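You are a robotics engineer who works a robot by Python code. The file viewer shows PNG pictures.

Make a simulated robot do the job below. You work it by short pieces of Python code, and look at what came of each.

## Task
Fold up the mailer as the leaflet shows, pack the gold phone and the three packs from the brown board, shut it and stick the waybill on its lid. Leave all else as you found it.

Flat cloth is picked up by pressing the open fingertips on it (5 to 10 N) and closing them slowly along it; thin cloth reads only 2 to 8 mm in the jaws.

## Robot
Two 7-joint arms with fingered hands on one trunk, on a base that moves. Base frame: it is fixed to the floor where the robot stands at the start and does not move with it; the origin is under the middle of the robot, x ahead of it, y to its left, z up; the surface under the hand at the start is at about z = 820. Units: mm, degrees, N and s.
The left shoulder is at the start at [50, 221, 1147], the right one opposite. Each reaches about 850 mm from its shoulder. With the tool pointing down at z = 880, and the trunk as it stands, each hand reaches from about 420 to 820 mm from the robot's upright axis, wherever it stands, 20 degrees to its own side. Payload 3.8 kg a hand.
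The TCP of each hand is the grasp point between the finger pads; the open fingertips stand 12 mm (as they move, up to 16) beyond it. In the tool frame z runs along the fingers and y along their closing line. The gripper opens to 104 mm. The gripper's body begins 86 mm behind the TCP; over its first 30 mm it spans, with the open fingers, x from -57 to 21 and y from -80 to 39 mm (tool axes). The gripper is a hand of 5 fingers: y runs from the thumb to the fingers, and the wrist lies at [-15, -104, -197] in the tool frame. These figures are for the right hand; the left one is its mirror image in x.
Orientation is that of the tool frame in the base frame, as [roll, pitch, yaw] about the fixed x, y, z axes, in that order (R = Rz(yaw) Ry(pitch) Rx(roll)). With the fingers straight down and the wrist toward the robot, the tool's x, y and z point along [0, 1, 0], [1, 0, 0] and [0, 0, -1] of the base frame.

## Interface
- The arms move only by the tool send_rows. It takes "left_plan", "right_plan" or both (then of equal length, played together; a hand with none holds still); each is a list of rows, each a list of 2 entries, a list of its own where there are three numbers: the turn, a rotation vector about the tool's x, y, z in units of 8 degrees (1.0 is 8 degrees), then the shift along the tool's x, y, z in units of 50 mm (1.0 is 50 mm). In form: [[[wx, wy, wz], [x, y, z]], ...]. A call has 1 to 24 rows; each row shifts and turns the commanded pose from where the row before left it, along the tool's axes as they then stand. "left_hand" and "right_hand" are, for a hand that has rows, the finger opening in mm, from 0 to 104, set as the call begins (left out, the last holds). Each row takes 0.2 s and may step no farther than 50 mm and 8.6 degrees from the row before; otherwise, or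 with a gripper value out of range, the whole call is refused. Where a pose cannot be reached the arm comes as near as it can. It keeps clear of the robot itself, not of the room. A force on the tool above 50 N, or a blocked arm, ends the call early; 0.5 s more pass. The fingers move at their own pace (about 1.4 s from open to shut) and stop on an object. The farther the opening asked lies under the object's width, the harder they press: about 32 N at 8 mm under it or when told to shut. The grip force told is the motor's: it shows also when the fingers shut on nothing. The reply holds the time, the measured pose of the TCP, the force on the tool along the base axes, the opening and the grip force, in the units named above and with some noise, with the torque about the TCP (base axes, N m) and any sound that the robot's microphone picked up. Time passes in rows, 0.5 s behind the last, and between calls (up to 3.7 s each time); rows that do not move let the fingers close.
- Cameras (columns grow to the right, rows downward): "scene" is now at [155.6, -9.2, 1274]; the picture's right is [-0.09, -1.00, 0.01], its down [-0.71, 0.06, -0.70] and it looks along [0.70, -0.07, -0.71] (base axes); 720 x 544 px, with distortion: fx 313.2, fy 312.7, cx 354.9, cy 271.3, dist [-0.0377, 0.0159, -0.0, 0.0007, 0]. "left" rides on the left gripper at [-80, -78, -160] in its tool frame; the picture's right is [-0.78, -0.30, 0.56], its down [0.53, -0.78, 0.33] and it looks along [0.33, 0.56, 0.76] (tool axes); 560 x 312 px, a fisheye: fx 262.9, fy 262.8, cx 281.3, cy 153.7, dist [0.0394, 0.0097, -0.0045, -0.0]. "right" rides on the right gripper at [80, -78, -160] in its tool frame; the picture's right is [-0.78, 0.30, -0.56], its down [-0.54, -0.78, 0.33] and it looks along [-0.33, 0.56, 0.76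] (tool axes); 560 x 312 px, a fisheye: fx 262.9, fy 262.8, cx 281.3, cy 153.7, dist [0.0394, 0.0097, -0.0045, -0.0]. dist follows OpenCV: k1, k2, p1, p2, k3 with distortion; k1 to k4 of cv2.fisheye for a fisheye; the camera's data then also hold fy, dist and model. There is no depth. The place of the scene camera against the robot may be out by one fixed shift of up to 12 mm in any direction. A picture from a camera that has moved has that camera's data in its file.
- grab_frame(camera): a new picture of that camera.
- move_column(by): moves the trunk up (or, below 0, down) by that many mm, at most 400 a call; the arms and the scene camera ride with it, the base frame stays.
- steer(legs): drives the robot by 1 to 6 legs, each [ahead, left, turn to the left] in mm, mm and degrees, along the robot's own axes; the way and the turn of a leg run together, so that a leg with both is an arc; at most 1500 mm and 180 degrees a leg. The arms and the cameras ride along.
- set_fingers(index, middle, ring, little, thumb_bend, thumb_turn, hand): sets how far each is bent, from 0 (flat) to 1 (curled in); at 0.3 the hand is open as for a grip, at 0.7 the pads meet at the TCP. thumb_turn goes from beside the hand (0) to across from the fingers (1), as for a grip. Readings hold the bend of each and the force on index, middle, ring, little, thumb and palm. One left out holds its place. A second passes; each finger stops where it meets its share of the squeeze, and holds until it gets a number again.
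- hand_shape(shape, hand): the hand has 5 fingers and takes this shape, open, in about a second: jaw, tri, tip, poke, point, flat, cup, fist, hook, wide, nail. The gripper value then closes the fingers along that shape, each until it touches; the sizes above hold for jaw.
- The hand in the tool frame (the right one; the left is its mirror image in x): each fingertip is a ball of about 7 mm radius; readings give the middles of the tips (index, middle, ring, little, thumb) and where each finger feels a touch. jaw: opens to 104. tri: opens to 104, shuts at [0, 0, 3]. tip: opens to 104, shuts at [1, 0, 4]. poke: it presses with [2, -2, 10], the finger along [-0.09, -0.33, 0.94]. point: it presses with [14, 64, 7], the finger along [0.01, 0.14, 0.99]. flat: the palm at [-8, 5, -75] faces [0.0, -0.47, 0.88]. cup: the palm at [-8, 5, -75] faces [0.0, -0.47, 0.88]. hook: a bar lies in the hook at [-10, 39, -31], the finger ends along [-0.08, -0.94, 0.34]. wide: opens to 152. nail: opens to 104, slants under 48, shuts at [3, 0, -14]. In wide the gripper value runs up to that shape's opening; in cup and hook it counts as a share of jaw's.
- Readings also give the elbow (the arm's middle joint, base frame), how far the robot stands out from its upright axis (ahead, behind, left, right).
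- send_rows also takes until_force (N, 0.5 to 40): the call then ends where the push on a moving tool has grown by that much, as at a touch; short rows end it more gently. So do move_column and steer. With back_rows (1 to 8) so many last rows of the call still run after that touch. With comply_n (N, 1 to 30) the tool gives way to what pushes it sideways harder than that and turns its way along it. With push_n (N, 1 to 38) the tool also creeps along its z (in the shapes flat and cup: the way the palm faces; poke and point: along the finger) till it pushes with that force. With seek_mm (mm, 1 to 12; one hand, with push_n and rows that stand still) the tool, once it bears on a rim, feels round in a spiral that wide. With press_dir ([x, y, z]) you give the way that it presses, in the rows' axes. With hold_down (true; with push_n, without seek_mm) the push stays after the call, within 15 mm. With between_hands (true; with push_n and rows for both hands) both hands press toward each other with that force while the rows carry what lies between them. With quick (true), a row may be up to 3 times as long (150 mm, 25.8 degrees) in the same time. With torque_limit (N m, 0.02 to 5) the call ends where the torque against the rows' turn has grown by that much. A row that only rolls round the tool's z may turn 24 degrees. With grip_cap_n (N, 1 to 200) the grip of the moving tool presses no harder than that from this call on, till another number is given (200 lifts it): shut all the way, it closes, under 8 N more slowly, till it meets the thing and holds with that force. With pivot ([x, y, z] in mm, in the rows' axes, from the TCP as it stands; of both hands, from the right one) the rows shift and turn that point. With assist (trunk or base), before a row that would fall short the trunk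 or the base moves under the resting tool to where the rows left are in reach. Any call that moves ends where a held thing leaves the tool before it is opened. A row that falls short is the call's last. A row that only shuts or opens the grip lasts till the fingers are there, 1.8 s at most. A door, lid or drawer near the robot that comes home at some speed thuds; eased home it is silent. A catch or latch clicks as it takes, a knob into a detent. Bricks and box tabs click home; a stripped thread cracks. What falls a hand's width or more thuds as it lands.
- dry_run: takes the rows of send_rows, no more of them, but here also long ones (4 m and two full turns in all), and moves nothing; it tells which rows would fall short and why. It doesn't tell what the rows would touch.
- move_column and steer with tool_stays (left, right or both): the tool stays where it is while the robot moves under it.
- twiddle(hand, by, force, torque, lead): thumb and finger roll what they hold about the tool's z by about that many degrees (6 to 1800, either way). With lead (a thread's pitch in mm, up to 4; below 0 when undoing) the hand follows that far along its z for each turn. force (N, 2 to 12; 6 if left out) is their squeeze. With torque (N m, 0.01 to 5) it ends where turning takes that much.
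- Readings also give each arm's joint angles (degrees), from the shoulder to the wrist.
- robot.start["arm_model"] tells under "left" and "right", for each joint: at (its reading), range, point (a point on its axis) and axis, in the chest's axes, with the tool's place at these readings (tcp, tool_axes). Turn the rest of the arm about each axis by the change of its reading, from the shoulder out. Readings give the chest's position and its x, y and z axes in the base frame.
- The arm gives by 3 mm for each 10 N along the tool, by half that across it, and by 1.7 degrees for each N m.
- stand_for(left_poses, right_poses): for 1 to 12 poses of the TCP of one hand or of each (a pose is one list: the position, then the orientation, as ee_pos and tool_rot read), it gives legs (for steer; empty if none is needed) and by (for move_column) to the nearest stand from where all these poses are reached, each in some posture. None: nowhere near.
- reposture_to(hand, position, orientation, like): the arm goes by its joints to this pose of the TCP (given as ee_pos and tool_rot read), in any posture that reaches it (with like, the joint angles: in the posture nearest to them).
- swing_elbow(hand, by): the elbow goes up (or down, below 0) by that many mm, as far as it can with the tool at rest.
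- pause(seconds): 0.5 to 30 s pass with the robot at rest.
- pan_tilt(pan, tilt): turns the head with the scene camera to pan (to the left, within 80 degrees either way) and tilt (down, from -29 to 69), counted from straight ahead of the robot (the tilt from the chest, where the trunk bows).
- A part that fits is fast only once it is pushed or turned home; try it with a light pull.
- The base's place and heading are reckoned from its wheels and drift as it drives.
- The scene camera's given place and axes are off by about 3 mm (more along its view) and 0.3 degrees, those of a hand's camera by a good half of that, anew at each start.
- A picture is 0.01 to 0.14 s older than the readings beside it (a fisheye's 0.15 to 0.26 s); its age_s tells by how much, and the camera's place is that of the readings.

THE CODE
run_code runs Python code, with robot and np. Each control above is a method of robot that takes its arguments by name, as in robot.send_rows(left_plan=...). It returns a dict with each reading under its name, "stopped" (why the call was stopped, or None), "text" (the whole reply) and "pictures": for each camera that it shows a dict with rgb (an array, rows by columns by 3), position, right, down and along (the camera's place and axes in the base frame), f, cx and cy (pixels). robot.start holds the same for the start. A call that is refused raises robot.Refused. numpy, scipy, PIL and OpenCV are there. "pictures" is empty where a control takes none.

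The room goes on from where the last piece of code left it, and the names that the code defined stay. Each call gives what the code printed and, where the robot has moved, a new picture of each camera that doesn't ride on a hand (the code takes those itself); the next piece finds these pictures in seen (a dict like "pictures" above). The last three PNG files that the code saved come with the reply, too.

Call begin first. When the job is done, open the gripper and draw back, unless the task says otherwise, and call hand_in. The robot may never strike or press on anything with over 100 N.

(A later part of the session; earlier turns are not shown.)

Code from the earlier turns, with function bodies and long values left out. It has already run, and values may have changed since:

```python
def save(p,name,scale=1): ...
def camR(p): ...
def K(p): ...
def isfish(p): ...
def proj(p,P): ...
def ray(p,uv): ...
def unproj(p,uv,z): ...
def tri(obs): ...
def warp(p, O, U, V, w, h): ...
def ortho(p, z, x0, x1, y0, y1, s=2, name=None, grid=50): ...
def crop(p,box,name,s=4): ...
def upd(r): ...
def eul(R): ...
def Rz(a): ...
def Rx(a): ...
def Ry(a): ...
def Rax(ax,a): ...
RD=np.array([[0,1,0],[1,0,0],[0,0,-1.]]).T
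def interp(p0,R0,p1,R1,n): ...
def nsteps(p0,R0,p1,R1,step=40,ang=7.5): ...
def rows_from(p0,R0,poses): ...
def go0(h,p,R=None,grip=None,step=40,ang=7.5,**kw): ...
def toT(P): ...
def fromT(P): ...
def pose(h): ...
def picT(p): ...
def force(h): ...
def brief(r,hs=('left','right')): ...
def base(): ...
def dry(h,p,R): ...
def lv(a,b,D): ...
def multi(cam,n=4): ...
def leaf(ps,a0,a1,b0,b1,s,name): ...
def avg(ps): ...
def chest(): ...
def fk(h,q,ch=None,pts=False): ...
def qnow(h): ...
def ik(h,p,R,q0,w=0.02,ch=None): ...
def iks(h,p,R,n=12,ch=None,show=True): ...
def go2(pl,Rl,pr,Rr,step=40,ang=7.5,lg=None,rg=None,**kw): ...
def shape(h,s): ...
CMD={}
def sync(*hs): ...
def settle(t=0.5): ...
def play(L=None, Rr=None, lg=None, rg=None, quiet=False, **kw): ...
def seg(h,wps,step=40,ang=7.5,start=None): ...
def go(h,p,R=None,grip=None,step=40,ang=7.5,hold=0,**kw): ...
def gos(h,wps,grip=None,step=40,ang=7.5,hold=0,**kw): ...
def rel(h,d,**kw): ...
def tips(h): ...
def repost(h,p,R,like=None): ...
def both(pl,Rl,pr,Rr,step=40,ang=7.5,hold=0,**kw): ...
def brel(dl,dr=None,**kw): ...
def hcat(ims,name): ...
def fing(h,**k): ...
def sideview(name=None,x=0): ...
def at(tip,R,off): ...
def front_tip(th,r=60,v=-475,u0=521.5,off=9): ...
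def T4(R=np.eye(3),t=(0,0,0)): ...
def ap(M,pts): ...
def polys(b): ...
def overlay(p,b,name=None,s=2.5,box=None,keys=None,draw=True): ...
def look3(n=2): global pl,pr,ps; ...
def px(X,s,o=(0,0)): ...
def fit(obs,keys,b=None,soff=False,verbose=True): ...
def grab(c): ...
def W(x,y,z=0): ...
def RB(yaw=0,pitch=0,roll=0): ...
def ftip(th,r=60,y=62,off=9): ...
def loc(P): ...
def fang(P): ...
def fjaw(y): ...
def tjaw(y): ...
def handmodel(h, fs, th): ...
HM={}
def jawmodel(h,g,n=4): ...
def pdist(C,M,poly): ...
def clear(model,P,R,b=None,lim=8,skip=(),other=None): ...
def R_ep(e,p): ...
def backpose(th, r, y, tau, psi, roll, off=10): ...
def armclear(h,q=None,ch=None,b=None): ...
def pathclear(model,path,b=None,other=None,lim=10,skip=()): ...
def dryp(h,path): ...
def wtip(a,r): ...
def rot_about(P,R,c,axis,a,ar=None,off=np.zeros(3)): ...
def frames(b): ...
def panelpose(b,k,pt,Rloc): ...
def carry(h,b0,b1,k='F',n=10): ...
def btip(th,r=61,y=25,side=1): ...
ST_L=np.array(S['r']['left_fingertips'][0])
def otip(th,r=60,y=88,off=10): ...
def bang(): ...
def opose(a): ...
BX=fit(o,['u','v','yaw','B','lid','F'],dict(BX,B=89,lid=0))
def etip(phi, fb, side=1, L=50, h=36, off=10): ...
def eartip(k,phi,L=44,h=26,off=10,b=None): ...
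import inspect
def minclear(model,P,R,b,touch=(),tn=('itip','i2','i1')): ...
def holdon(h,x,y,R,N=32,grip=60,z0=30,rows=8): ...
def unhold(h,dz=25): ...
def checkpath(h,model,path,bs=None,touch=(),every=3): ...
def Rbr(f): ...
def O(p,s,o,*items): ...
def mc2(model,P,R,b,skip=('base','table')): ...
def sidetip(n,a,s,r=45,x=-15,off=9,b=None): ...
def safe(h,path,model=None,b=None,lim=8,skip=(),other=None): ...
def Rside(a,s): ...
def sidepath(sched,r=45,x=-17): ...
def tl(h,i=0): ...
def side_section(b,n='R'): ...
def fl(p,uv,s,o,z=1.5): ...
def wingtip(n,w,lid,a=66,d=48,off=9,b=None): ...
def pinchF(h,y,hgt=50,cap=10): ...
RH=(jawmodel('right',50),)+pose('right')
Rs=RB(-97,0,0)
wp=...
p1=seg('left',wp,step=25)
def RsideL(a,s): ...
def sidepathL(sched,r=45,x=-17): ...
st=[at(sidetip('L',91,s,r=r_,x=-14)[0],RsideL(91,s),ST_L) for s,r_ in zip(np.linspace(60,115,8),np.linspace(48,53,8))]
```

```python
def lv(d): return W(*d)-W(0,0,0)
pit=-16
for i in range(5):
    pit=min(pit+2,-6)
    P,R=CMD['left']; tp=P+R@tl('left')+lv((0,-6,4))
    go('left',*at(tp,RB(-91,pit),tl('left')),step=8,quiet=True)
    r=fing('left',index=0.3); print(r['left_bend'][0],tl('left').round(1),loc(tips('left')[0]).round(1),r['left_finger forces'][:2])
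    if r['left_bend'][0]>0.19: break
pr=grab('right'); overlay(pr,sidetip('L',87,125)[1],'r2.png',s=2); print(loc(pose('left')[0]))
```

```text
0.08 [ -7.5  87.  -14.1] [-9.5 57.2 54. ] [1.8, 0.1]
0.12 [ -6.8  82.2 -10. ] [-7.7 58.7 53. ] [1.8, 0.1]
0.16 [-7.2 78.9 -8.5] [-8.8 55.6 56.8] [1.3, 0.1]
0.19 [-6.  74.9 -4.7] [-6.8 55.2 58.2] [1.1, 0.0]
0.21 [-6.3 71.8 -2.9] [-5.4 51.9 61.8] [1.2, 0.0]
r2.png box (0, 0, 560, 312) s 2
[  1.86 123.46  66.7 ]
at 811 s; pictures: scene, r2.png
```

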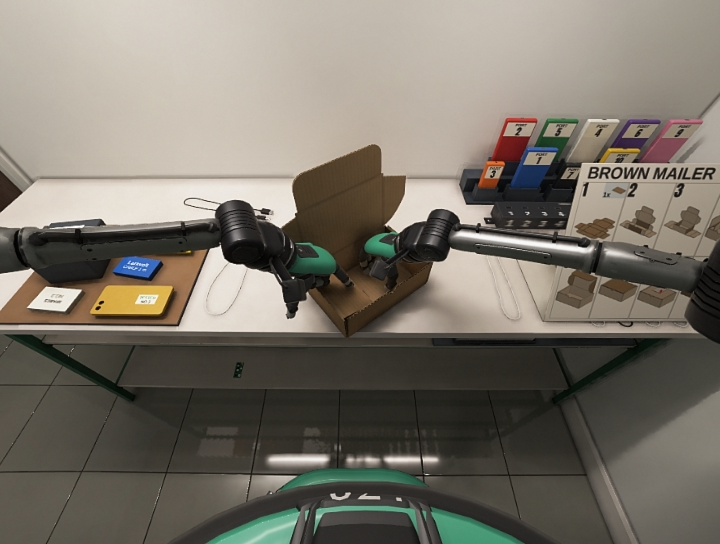

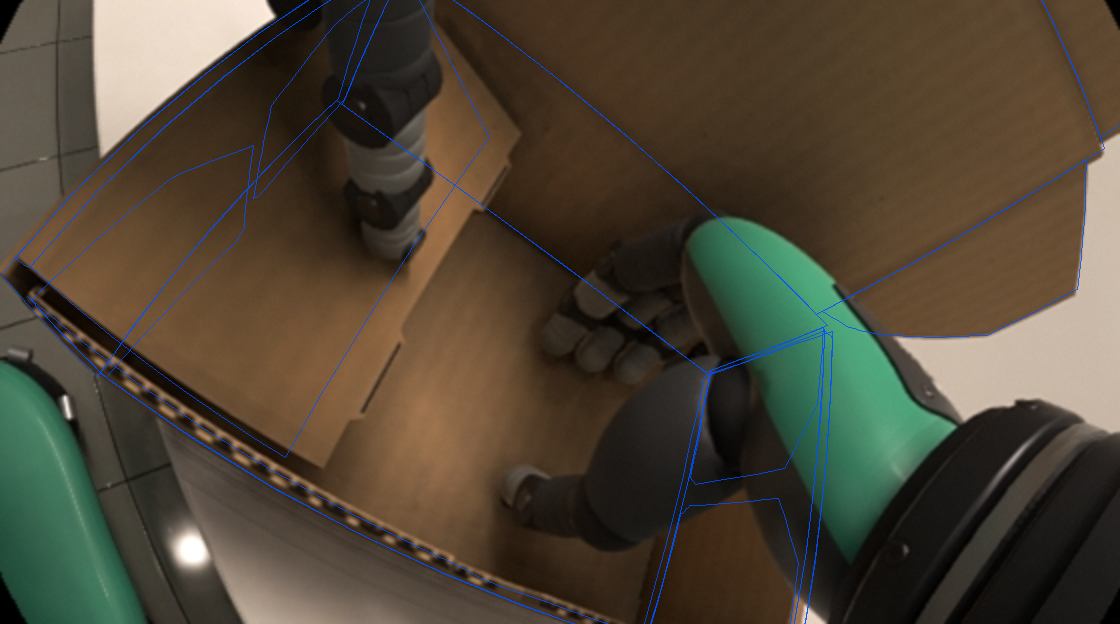

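```python
r=shape('left','tip'); print(r['left_finger forces'],[loc(t).round(0) for t in tips('left')[[0,4]]])
r=go('left',W(-1,124,52),RB(-90,-4),step=6,hold=1); print([loc(t).round(0) for t in tips('left')[[0,4]]])
r=go('left',W(-1,104.5,46),RB(-90,0),grip=36,step=6,hold=4,grip_cap_n=25); print([loc(t).round(0) for t in tips('left')[[0,4]]])
r=go('left',W(-1,106,46),RB(-90,0),grip=0,step=6,hold=8,grip_cap_n=200); settle(0.5); print([loc(t).round(1) for t in tips('left')[[0,4]]])
pr=avg(multi('right',2)); crop(pr,(0,0,260,240),'r.png',s=4)
```

```text
left tip [0.28, 0.94, 0.97, 0.97, 0.29, 0.97] [[0.0, 61.4, 1.1], [8.9, -4.3, -48.0], [24.7, -8.3, -58.0], [36.7, -9.3, -62.3], [-0.5, -58.7, 1.9]] None
[2.4, 0.0, 0.1, 0.1, 0.0, 0.0] [array([-0., 63., 59.]), array([  2., 182.,  71.])]
t 813.5 stopped: None
  left [ 518.2 -457.1  876.1] [-175.8   -0.2   38.4] F [ 1.1 -0.6  1.8] M [-0.12 -0.03  0.  ] gap 97.2 gf 0.1 ff [2.1, 0.0, 0.1, 0.0, 0.0, 0.0]
[array([ 1., 68., 47.]), array([ -1., 183.,  56.])]
t 815.9 stopped: None
  left [ 530.2 -472.8  867.9] [-179.8    0.    38.2] F [ 1.8 -1.1 -0.3] M [-0.02 -0.01  0.01] gap 70.3 gf 5.3 ff [2.2, 0.2, 0.1, 0.0, 0.0, 0.1]
[array([-0., 62., 39.]), array([ -0., 130.,  43.])]
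t 818.1 stopped: None
  left [ 529.1 -471.1  868.3] [-179.8    0.    38.2] F [ 1.3 -0.8  0.4] M [-0.01 -0.01  0.02] gap 70.2 gf 4.6 ff [1.9, 0.1, 0.1, 0.0, 0.0, 0.1]
[array([ 0. , 64.5, 39.4]), array([  0.2, 132.4,  43.7])]
at 820 s; pictures: scene, r.png
```

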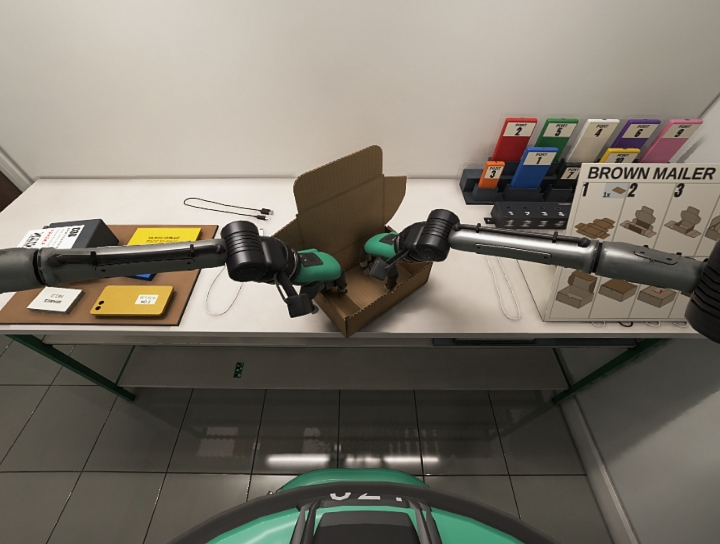

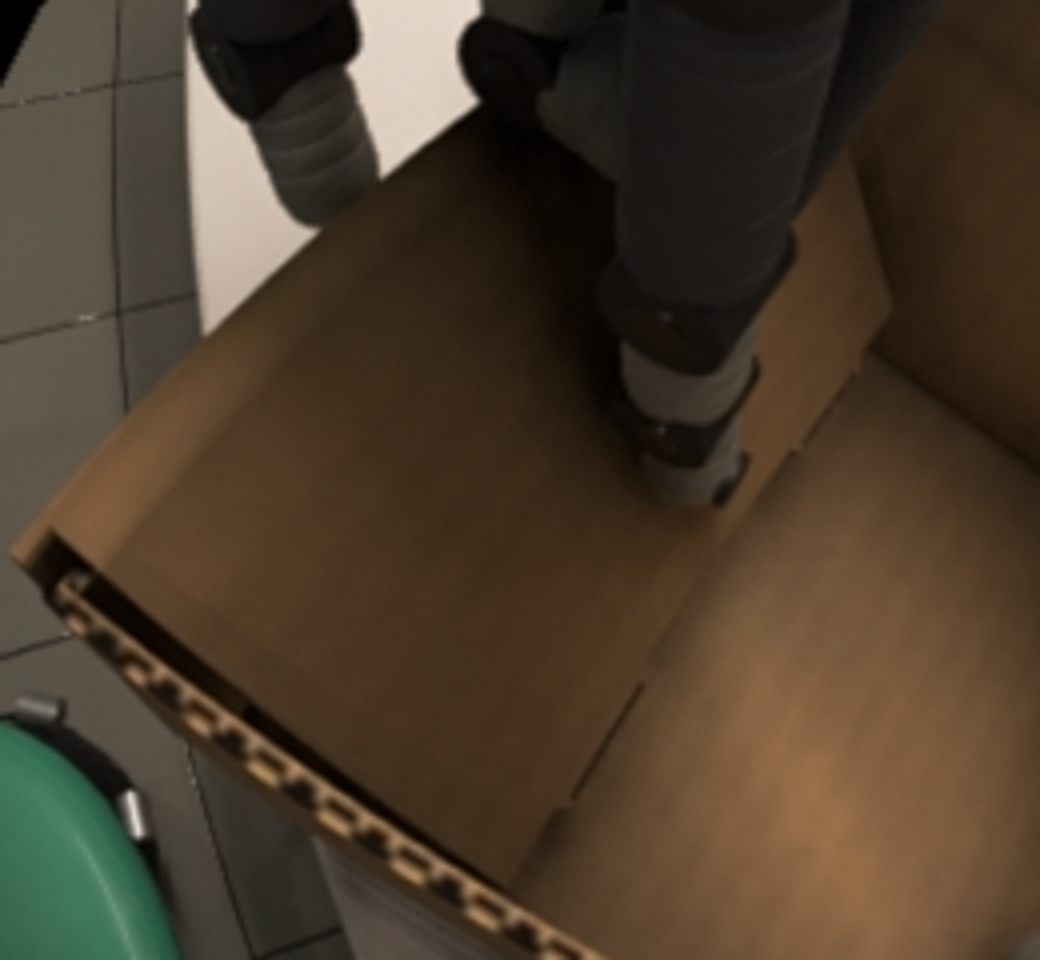

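```python
r=fing('left',thumb_bend=0.75); print(r['left_bend'],r['left_finger forces'],[loc(t).round(1) for t in tips('left')[[0,4]]])
r=play(L=[CMD['left']]*8,lg=0,grip_cap_n=200); settle(0.5); print([loc(t).round(1) for t in tips('left')[[0,4]]])
pr=avg(multi('right',2)); crop(pr,(0,0,260,240),'r.png',s=4)
```

```text
[0.39, 0.95, 0.97, 0.98, 0.76, 1.0] [2.3, 8.0, 0.0, 0.0, 17.0, 0.0] [array([ 0.6, 70.2, 38.2]), array([ -1. , 113.8,  42.6])]
t 825.0 stopped: None
  left [ 524.9 -467.1  869.5] [-179.4   -0.1   38.3] F [-6.7  9.9  6.4] M [0.01 0.03 0.  ] gap 8.6 gf 32.1 ff [22.2, 0.0, 0.0, 0.0, 34.6, 0.0]
[array([-2.8, 94.8, 44. ]), array([ -3. , 112.3,  43.5])]
at 826 s; pictures: scene, r.png
```

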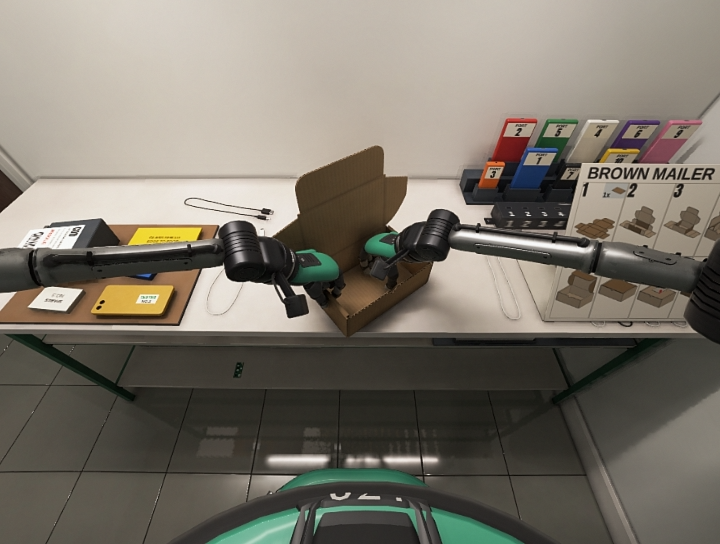

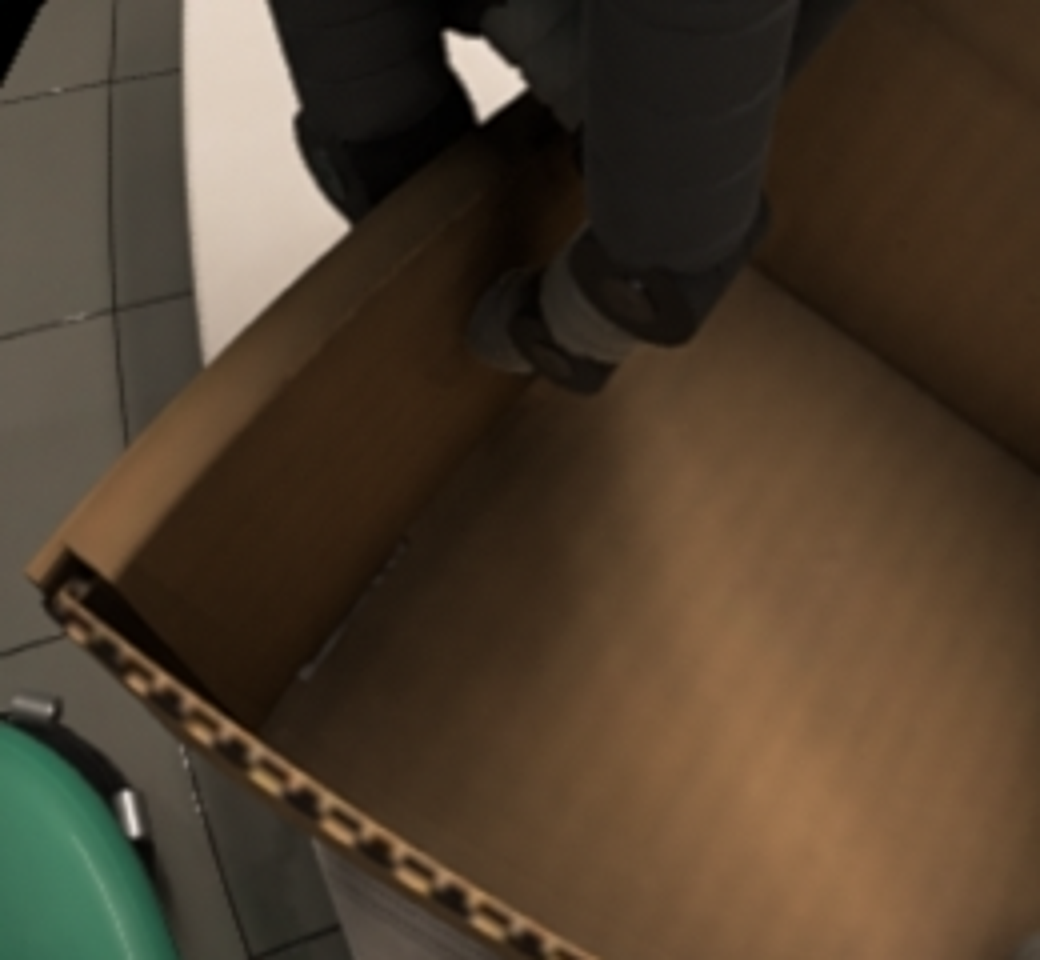

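```python
r=go('left',W(-2,108.5,44.5),RB(-90,-13),grip=0,step=1,ang=1.5,hold=4); print([loc(t).round(1) for t in tips('left')[[0,4]]],force('right'))
r=settle(0.5); brief(r,('left',))
pr=avg(multi('right',2)); crop(pr,(0,0,260,240),'r.png',s=4)
```

```text
t 828.2 stopped: None
  left [ 523.8 -468.1  870.9] [-167.8   -0.3   38.3] F [-5.7  9.8 10.4] M [-0.49 -0.4  -0.05] gap 10.0 gf 32.3 ff [28.8, 0.0, 0.0, 0.0, 40.8, 0.1]
[array([-4.2, 95.6, 41.9]), array([ -4.5, 112.9,  44.9])] [-0.29 -3.17 31.2 ]
t 828.7 stopped: None
  left [ 523.8 -468.1  871. ] [-167.8   -0.3   38.3] F [-6.1 10.3 10.6] M [-0.47 -0.35  0.  ] gap 10.0 gf 32.3 ff [28.8, 0.1, 0.0, 0.0, 40.7, 0.0]
at 829 s; pictures: scene, r.png
```

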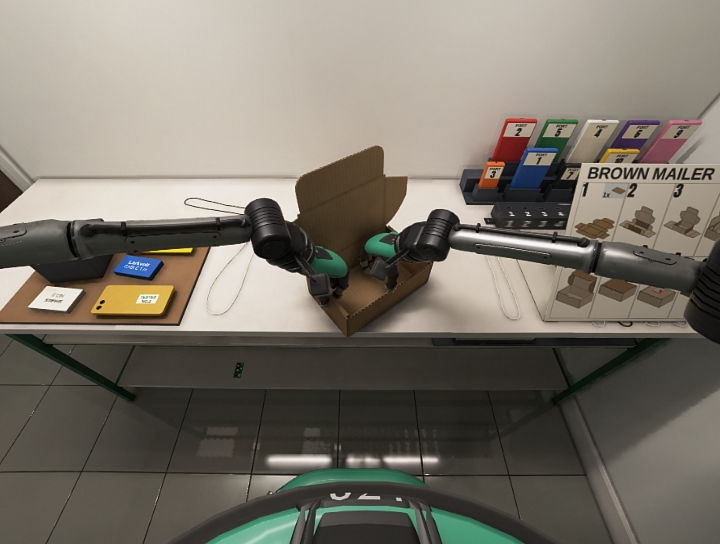

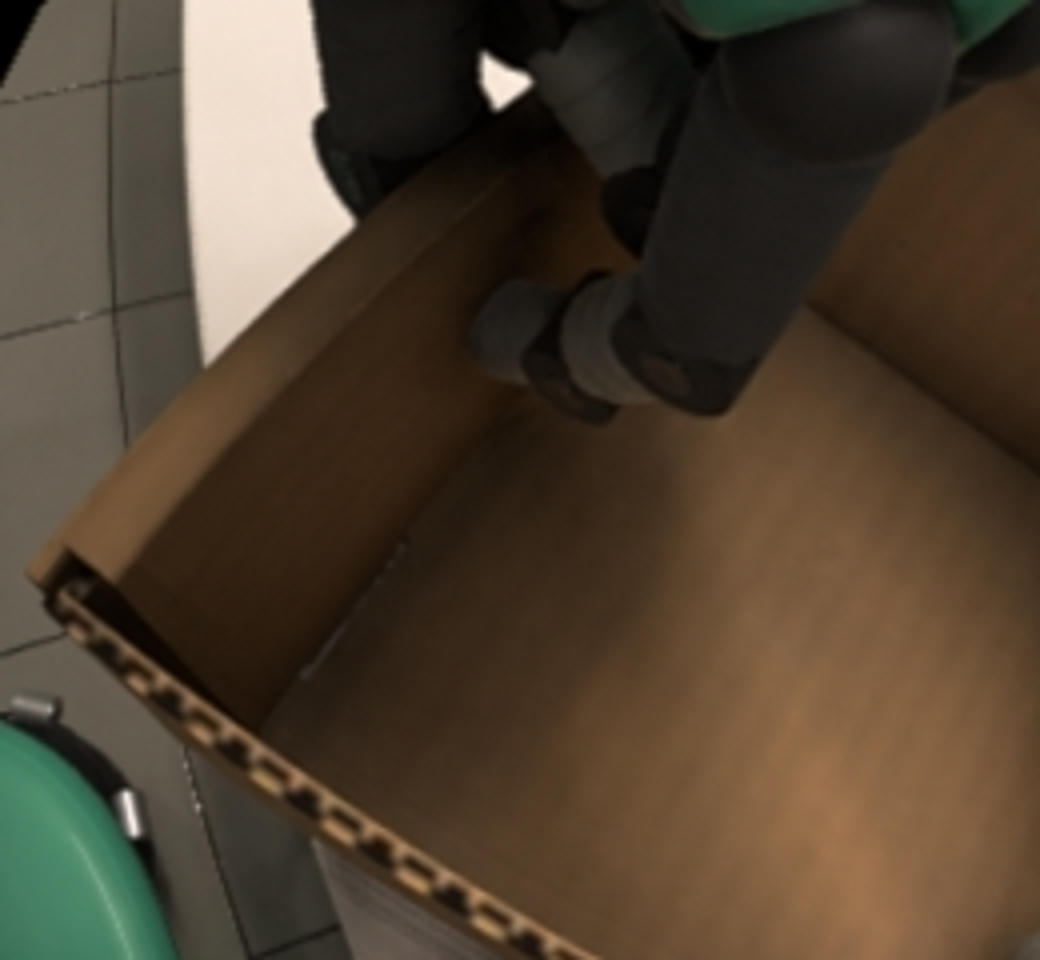

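```python
if 'HEARD' not in globals():
    HEARD=[]; _upd0=upd
    def upd(r):
        if r.get('heard'): HEARD.append((r['time_s'],r['heard'])); print('** heard',r['time_s'],r['heard'])
        return _upd0(r)
r=go('left',W(-2,112.5,44.5),RB(-90,-13),grip=0,step=1,ang=1.5,hold=3); print([loc(t).round(1) for t in tips('left')[[0,4]]])
pr=avg(multi('right',2)); crop(pr,(0,60,160,210),'r.png',s=6)
r=play(L=[CMD['left']]*6,lg=0,grip_cap_n=14); print([loc(t).round(1) for t in tips('left')[[0,4]]])
pr=avg(multi('right',2)); crop(pr,(0,60,160,210),'r2.png',s=6)
```

```text
t 830.2 stopped: None
  left [ 525.5 -466.1  870.5] [-167.8   -0.3   38.4] F [-0.7  5.6  9.1] M [-0.39 -0.3   0.01] gap 10.5 gf 32.3 ff [30.2, 0.0, 0.0, 0.0, 35.4, 0.0]
[array([-1.3, 95.1, 42.1]), array([ -1.7, 113.2,  45.1])]
** heard 831.6 click, click
t 831.6 stopped: None
  left [ 522.6 -466.   869.3] [-167.4   -0.1   38.4] F [-2.4  3.7  8.5] M [-0.27 -0.14  0.  ] gap 9.8 gf 14.6 ff [11.3, 0.0, 0.0, 0.0, 16.5, 0.1]
  > heard: click, click
[array([-2.6, 95.5, 40.3]), array([ -2.8, 114.7,  44. ])]
at 832 s; pictures: scene, r.png, r2.png
```

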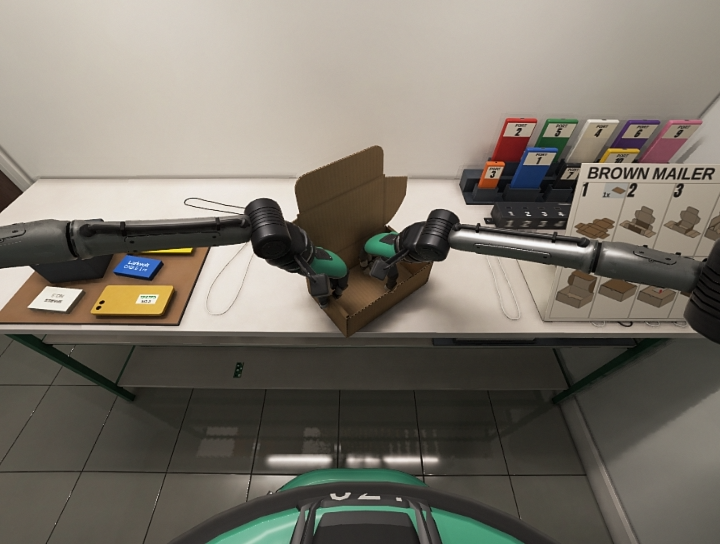

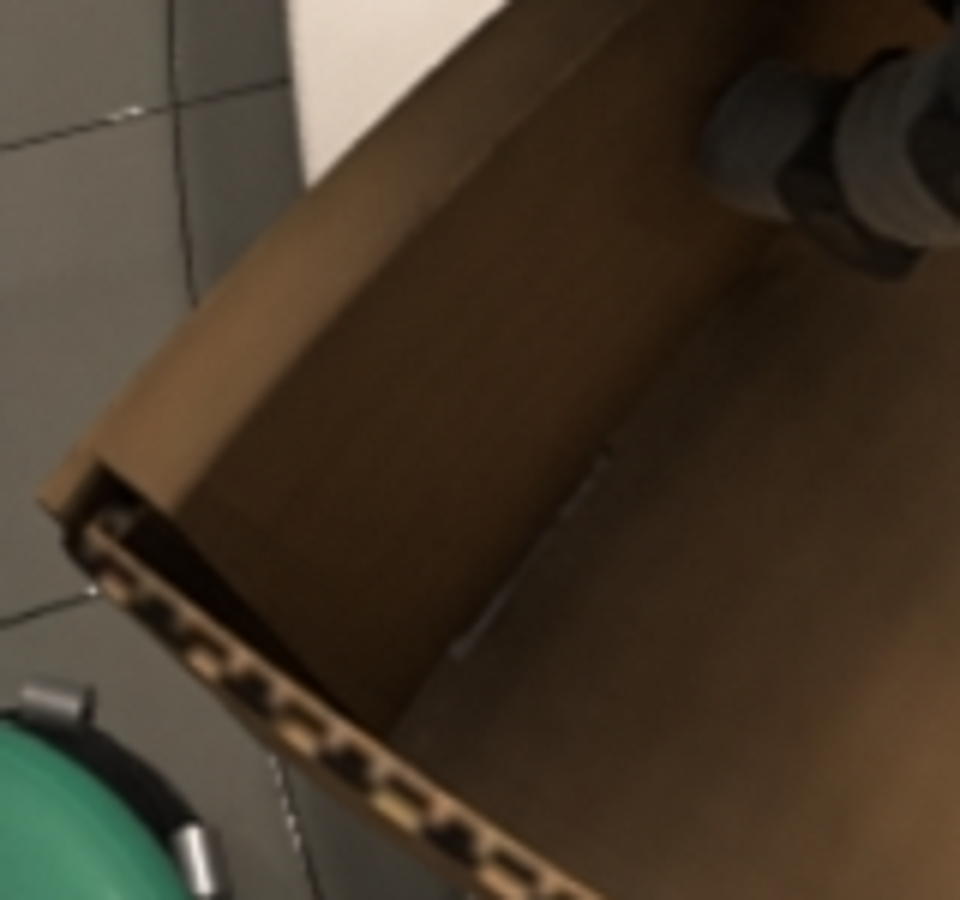

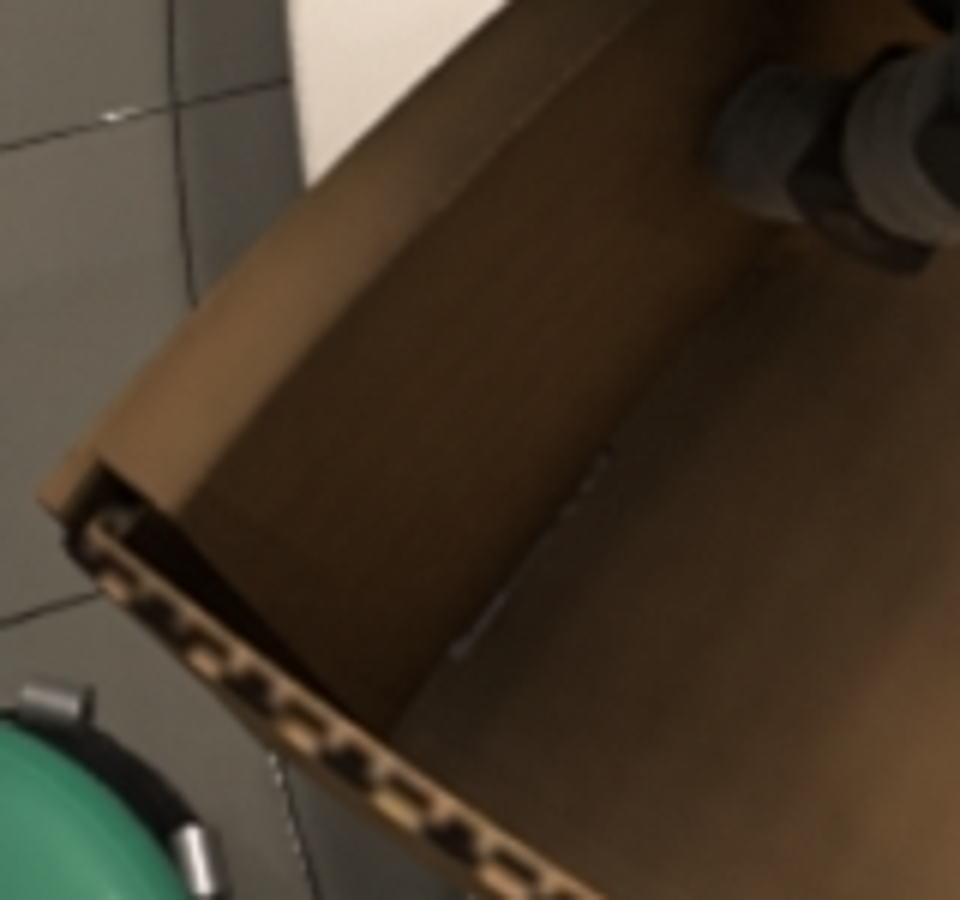

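```python
r=play(L=[CMD['left']]*5,lg=0,grip_cap_n=6)
r=go('left',W(-2,109,45),RB(-90,-11),grip=40,step=2,hold=4)
pr=avg(multi('right',3)); crop(pr,(0,0,260,240),'r.png',s=4)
r=go('left',W(-3,118,115),RB(-90,-5),step=20,quiet=True); BX.update(L=90,L2=90,L3=90,FL=90,BL=90)
r=shape('left','poke'); settle(1.0); off=tl('left'); print(off); PK_L=off.copy()
Rk=RB(-75,12)
r=go('left',*at(W(-2,102,87),Rk,off),step=15,quiet=True); settle(0.5); print(loc(tips('left')[0]).round(1))
r=go('left',*at(W(-2,102,71),Rk,off),step=1.5,until_force=14); print(loc(tips('left')[0]).round(1))
sync('left'); r=rel('left',[0,0,45],step=10); r=settle(0.5)
pr=avg(multi('right',3)); crop(pr,(0,0,260,240),'r2.png',s=4)
ps=grab('scene'); overlay(ps,BX,'a.png',box='auto')
```

```text
t 832.8 stopped: None
  left [ 522.5 -467.3  868.1] [-166.8   -0.2   38.5] F [-2.3  2.3  6.1] M [-0.05 -0.07 -0.02] gap 9.8 gf 6.4 ff [2.0, 2.2, 0.0, 0.1, 6.2, 0.0]
** heard 834.5 click, click
t 834.5 stopped: None
  left [ 525.8 -471.1  870.7] [-168.8   -0.3   38.4] F [-0.2  0.5  8.7] M [-0.   -0.15  0.01] gap 47.1 gf 0.1 ff [0.0, 8.0, 0.1, 0.1, 0.0, 0.0]
  > heard: click, click
left poke [0.69, 0.9, 0.93, 0.92, 1.0, 0.95] [[-1.3, 5.0, 4.3], [9.0, -2.7, -42.8], [24.8, -8.1, -52.4], [40.0, -8.9, -54.9], [-9.8, 1.4, -39.0]] None
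[-1.5  0.6  2.5]
[ -1.6 103.   84.2]
t 842.6 stopped: None
  left [ 531.4 -475.2  901.7] [167.6  -0.3  53.2] F [ 0.3 -0.1 11.9] M [-0.03 -0.02 -0.02] gap 0.0 gf 0.0 ff [12.4, 0.0, 0.1, 0.0, 0.1, 0.0]
[ -3.8 101.3  76.2]
t 844.3 stopped: None
  left [ 530.2 -471.7  939.2] [167.9  -0.2  53.3] F [-0.4  0.4 -0.7] M [ 0.02  0.02 -0.01] gap 0.0 gf 0.0 ff [0.0, 0.0, 0.0, 0.0, 0.1, 0.0]
a.png box (239, 118, 457, 364) s 4.065
at 845 s; pictures: scene, r.png, r2.png, a.png
```

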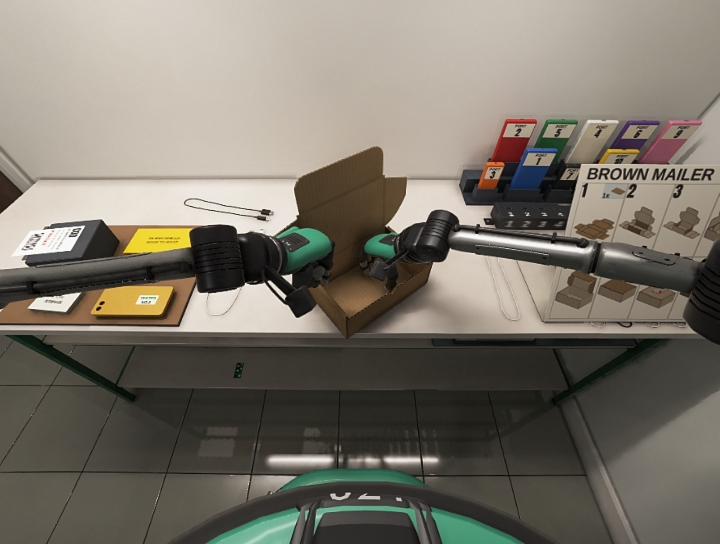

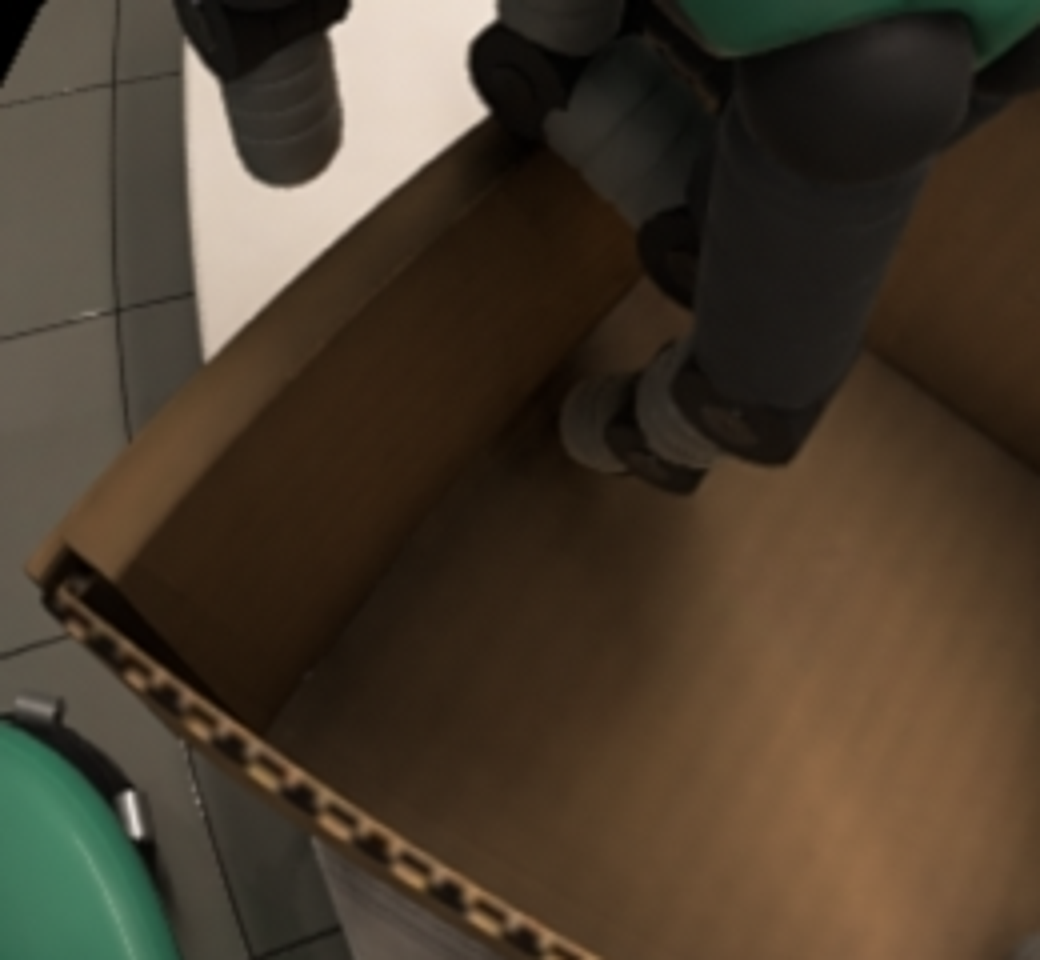

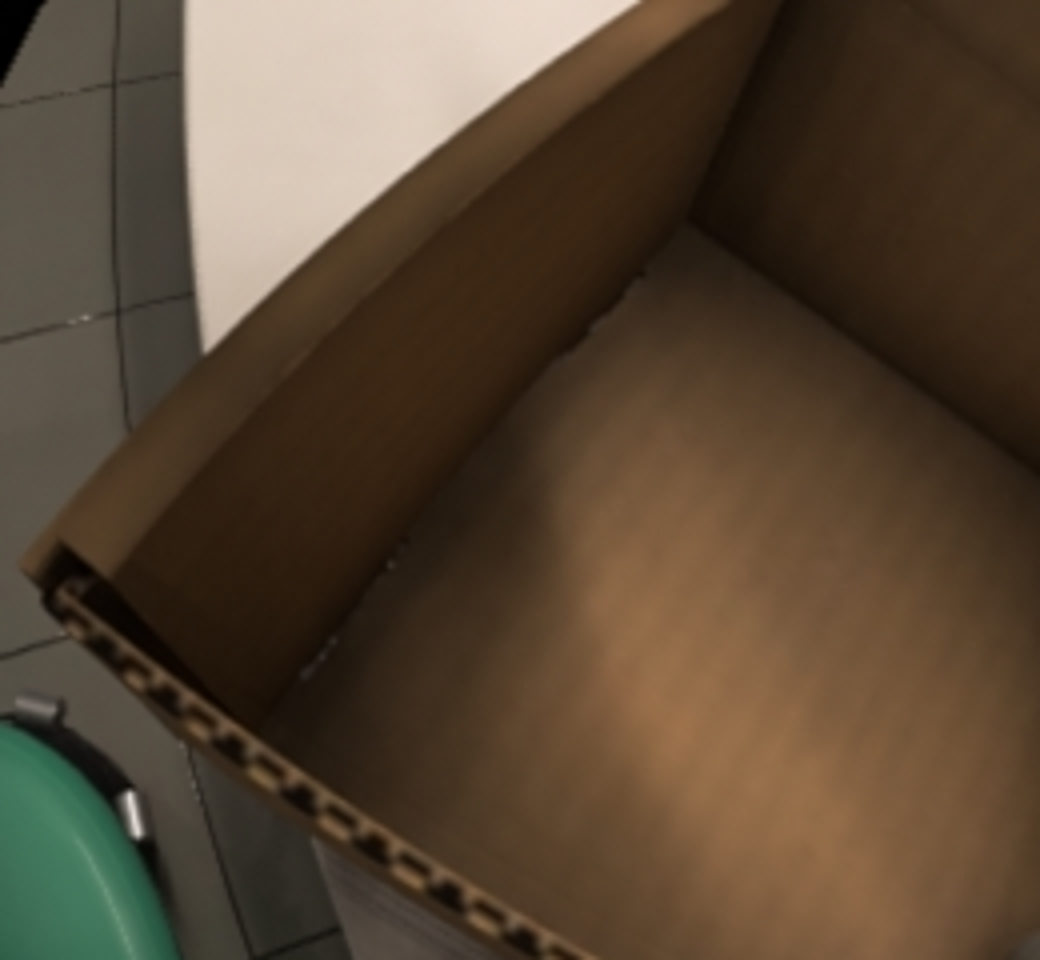

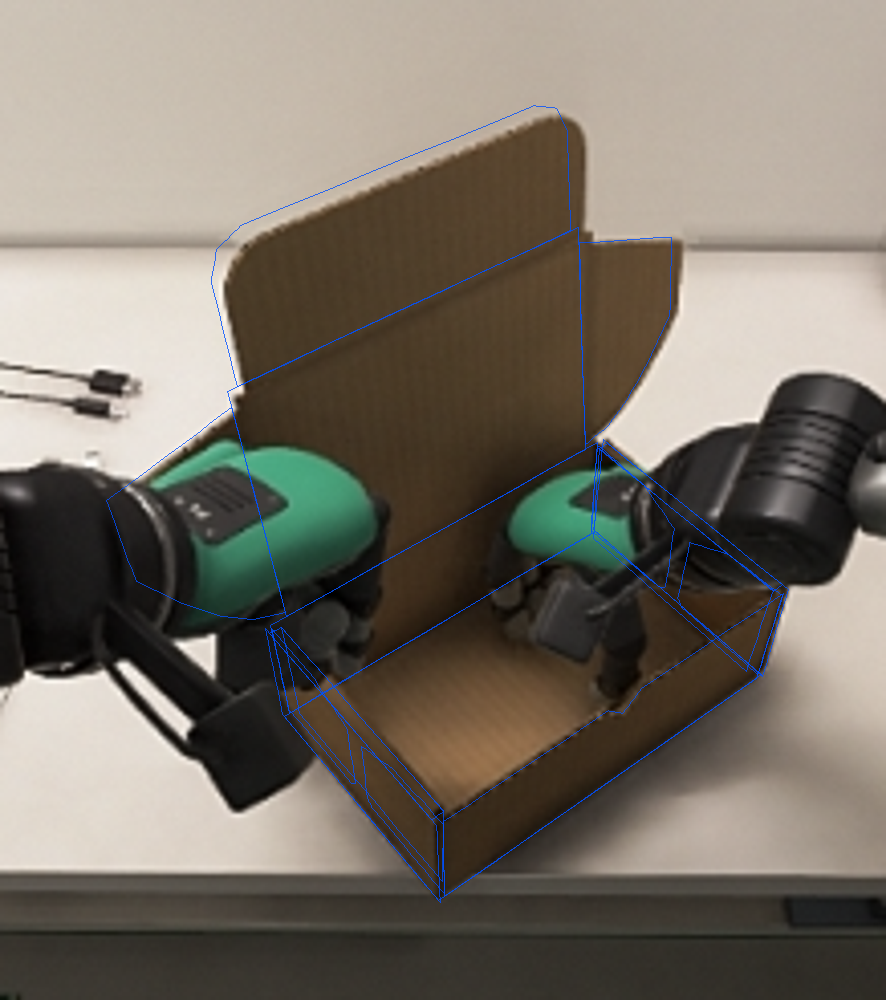

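```python
BX.update(B=90.5,lid=-5)
gos('left',[(W(-40,170,140),RB(-70,5)),([460,-270,975],Rz(-25)@RD)],quiet=True)
sync('right'); rel('right',[0,0,20],step=8,quiet=True); settle(0.5); sync('right')
go('right',W(-8,-30,115),RB(1),step=25,quiet=True)
go('right',W(-66,-30,128),RB(0),step=25,quiet=True)
shape('right','tri'); shape('left','jaw')
r=pinchF('right',-28,cap=14)
b2=dict(BX,u=600,v=-545,yaw=-4)
p=carry('right',BX,b2,n=18)
if safe('right',p):
    r=play(Rr=p); BX.update(b2)
r=play(Rr=[CMD['right']]*4,rg=40,quiet=True); rel('right',[0,0,65],quiet=True)
go('right',[450,-770,975],Rz(30)@RD,quiet=True); settle(0.6)
pl=avg(multi('left',2)); overlay(pl,BX,'l.png',s=2)
pr=avg(multi('right',2)); overlay(pr,BX,'r.png',s=2)
ps=avg(multi('scene',2)); overlay(ps,BX,'a.png',box=(250,120,480,350),s=4)
```

```text
right tri [0.32, 0.31, 0.93, 0.93, 0.35, 0.98] [[8.5, 56.6, 2.8], [-7.9, 57.6, 3.7], [-25.5, -8.0, -50.5], [-36.8, -8.8, -58.1], [-0.4, -59.5, 2.2]] None
left jaw [0.33, 0.35, 0.36, 0.42, 0.33, 0.97] [[-3.6, 55.8, 4.1], [11.1, 52.2, 4.3], [26.3, 51.1, 1.8], [44.0, 45.8, -13.7], [-0.3, -57.0, 2.3]] None
t 858.8 stopped: None
  right [ 557.2 -619.2  871. ] [179.6   0.2 128.2] F [ 0.1 -0.1  0.1] M [ 0.   -0.01  0.03] gap 1.4 gf 14.4 ff [5.9, 6.4, 0.0, 0.0, 12.4, 0.0]
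t 862.9 stopped: None
  right [ 530.8 -569.1  873.8] [179.7   0.   85.8] F [-0.5  0.6 -0.8] M [-0.02  0.    0.05] gap 1.3 gf 14.3 ff [5.6, 7.1, 0.1, 0.1, 12.8, 0.1]
l.png box (0, 0, 560, 312) s 2
r.png box (0, 0, 560, 312) s 2
a.png box (250, 120, 480, 350) s 4
at 868 s; pictures: scene, l.png, r.png, a.png
```

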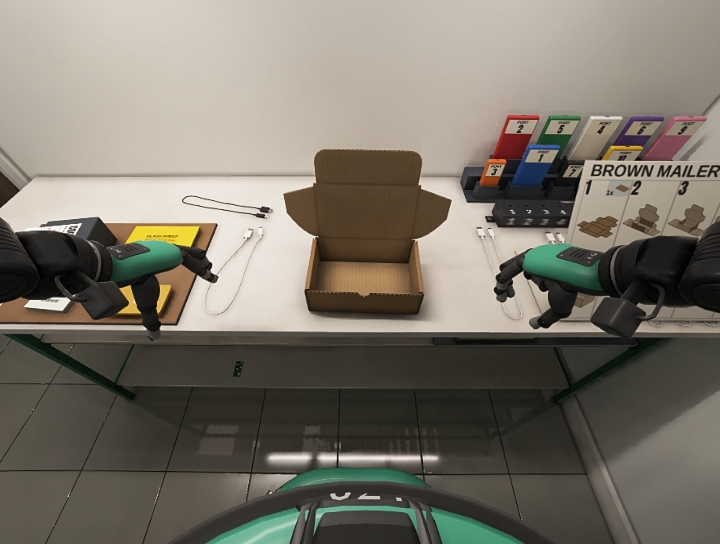

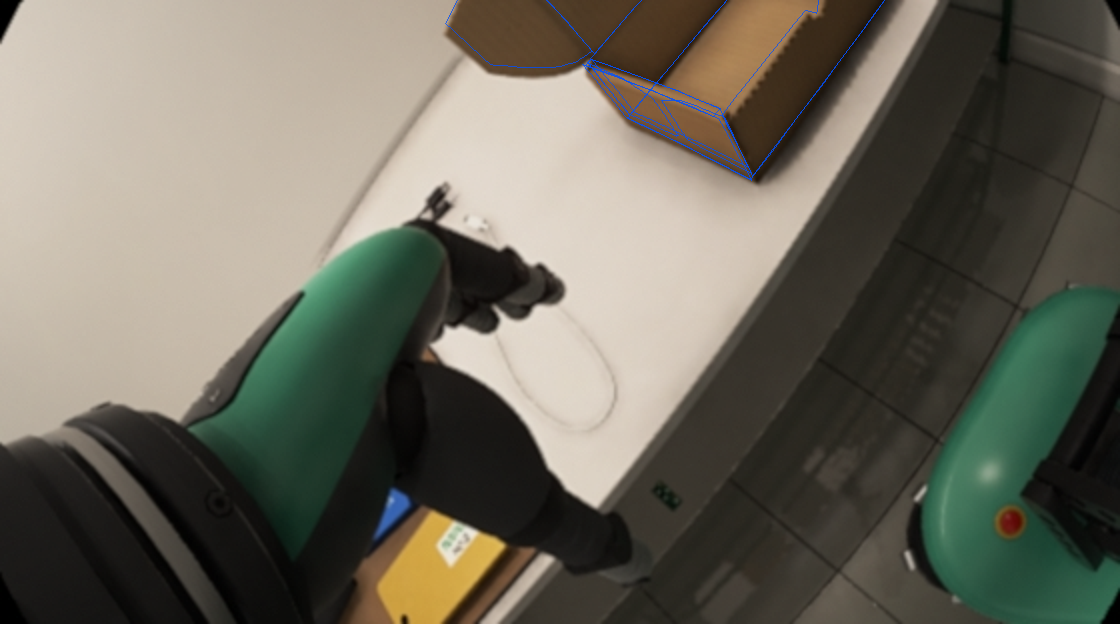

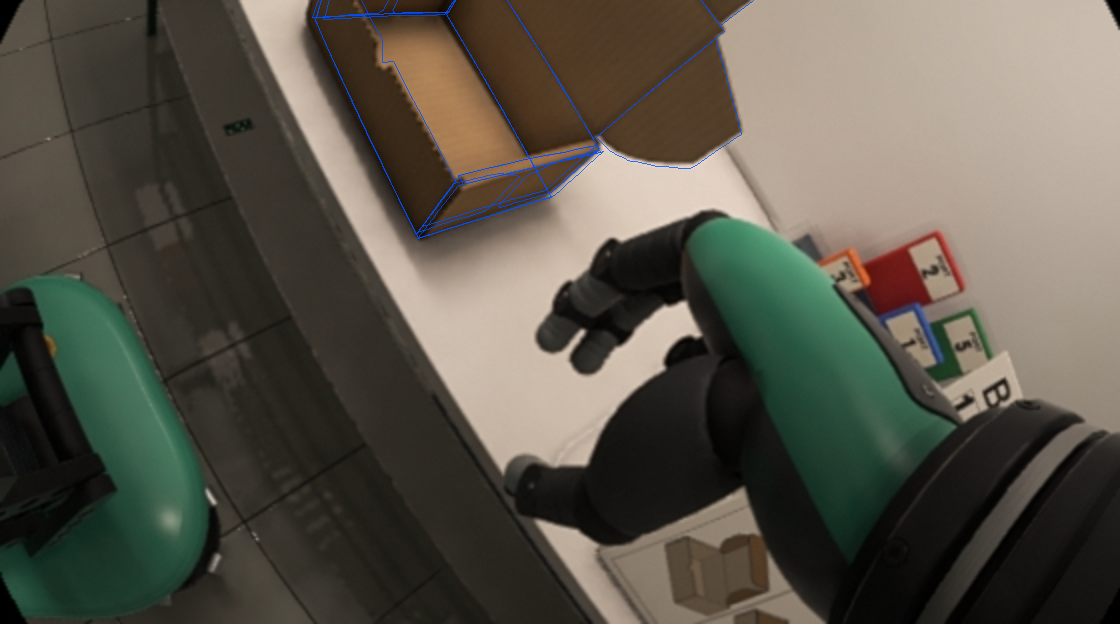

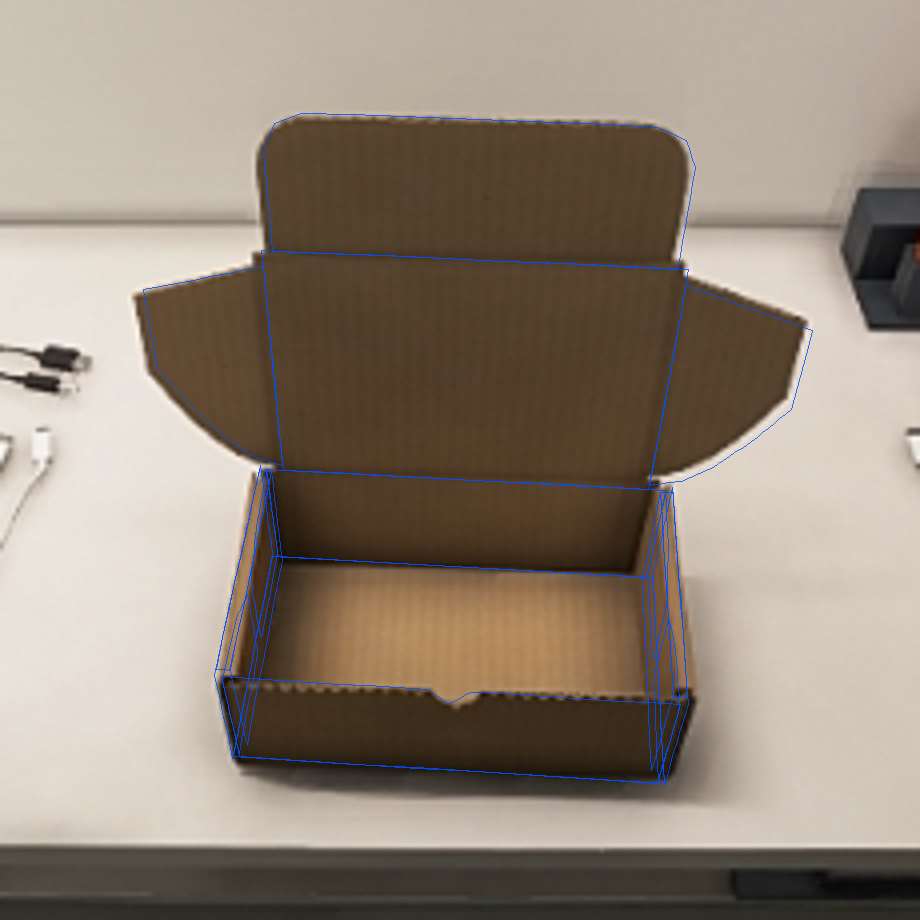

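```python
obs=O(ps,4,(250,120),('WL',(101,61),(134,296)),('WL',(56,61),(148,372)),('WR',(101,-61),(807,321)),('WR',(56,-61),(786,399)),('lid',(129.5,-95.3),(685,262)),('lid',(129.5,95.3),(253,254)),('F',(-59.5,0),(456,708)),('L',(-68,71),(219,680)),('R',(-68,-71),(694,692)))
obs+=O(pl,2,(0,0),('WL',(101,61),(446,35)),('WL',(56,61),(488,73)),('base',(-68,107.5),(757,182)),('F',(-59.5,0),(818,14)))
obs+=O(pr,2,(0,0),('WR',(101,-61),(741,131)),('WR',(56,-61),(690,164)),('base',(-68,-107.5),(419,236)),('F',(-59.5,0),(380,68)),('lid',(129.5,-95.3),(725,30)))
b=fit(obs,['u','v','yaw','F','lid','WL','WR'],dict(BX)); BX.update(b)
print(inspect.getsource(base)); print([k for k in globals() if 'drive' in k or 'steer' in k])
both([400,-230,1020],Rz(-20)@RD,[400,-770,1020],Rz(30)@RD)
```

```text
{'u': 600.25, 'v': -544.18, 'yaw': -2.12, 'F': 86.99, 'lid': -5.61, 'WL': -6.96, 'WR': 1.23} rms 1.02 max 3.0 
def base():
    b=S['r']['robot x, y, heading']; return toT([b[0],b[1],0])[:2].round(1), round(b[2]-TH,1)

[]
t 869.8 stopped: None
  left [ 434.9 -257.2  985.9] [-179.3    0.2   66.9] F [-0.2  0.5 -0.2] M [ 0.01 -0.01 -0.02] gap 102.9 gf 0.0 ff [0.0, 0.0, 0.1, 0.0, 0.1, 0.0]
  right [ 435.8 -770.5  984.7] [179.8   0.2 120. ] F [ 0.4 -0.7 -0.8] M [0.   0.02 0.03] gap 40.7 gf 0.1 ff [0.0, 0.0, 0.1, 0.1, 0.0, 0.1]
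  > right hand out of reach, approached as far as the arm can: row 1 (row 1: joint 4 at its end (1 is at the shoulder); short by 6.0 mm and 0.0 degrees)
at 870 s; pictures: scene
```

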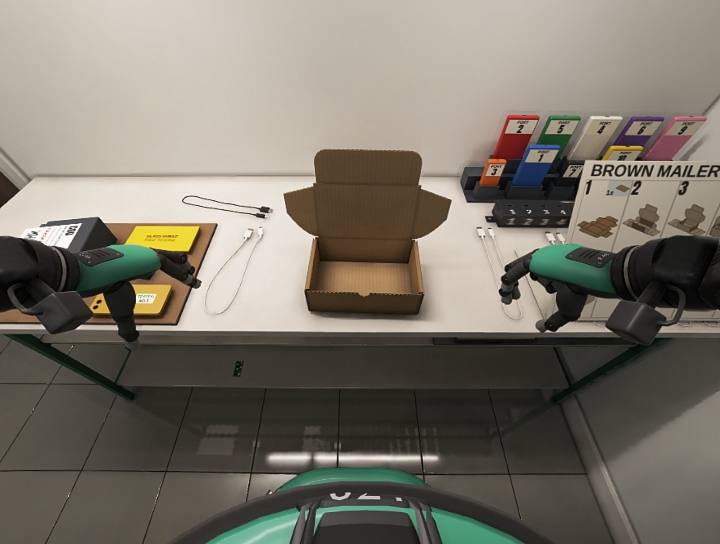

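```python
def drive(legs,**kw):
    r=upd(robot.steer(legs=legs,**kw)); sync(); print('drive',r['stopped'],base()); return r
drive([[0,200,0]])
go('left',[470,130,1010],Rz(-35)@RD)
upd(robot.pan_tilt(pan=30,tilt=48)); settle(0.5)
ps=avg(multi('scene',4)); save(ps,'s.png',1.8)
pl=avg(multi('left',3)); save(pl,'l.png',2.2)
```

```text
drive None (array([  94. , -335.8]), -0.1)
t 873.9 stopped: None
  left [ 471.   131.1 1008.5] [-179.8    0.1   54.8] F [ 0.  -0.4 -0.2] M [ 0.   -0.01 -0.02] gap 102.9 gf 0.0 ff [0.1, 0.1, 0.0, 0.0, 0.0, 0.0]
at 876 s; pictures: scene, s.png, l.png
```

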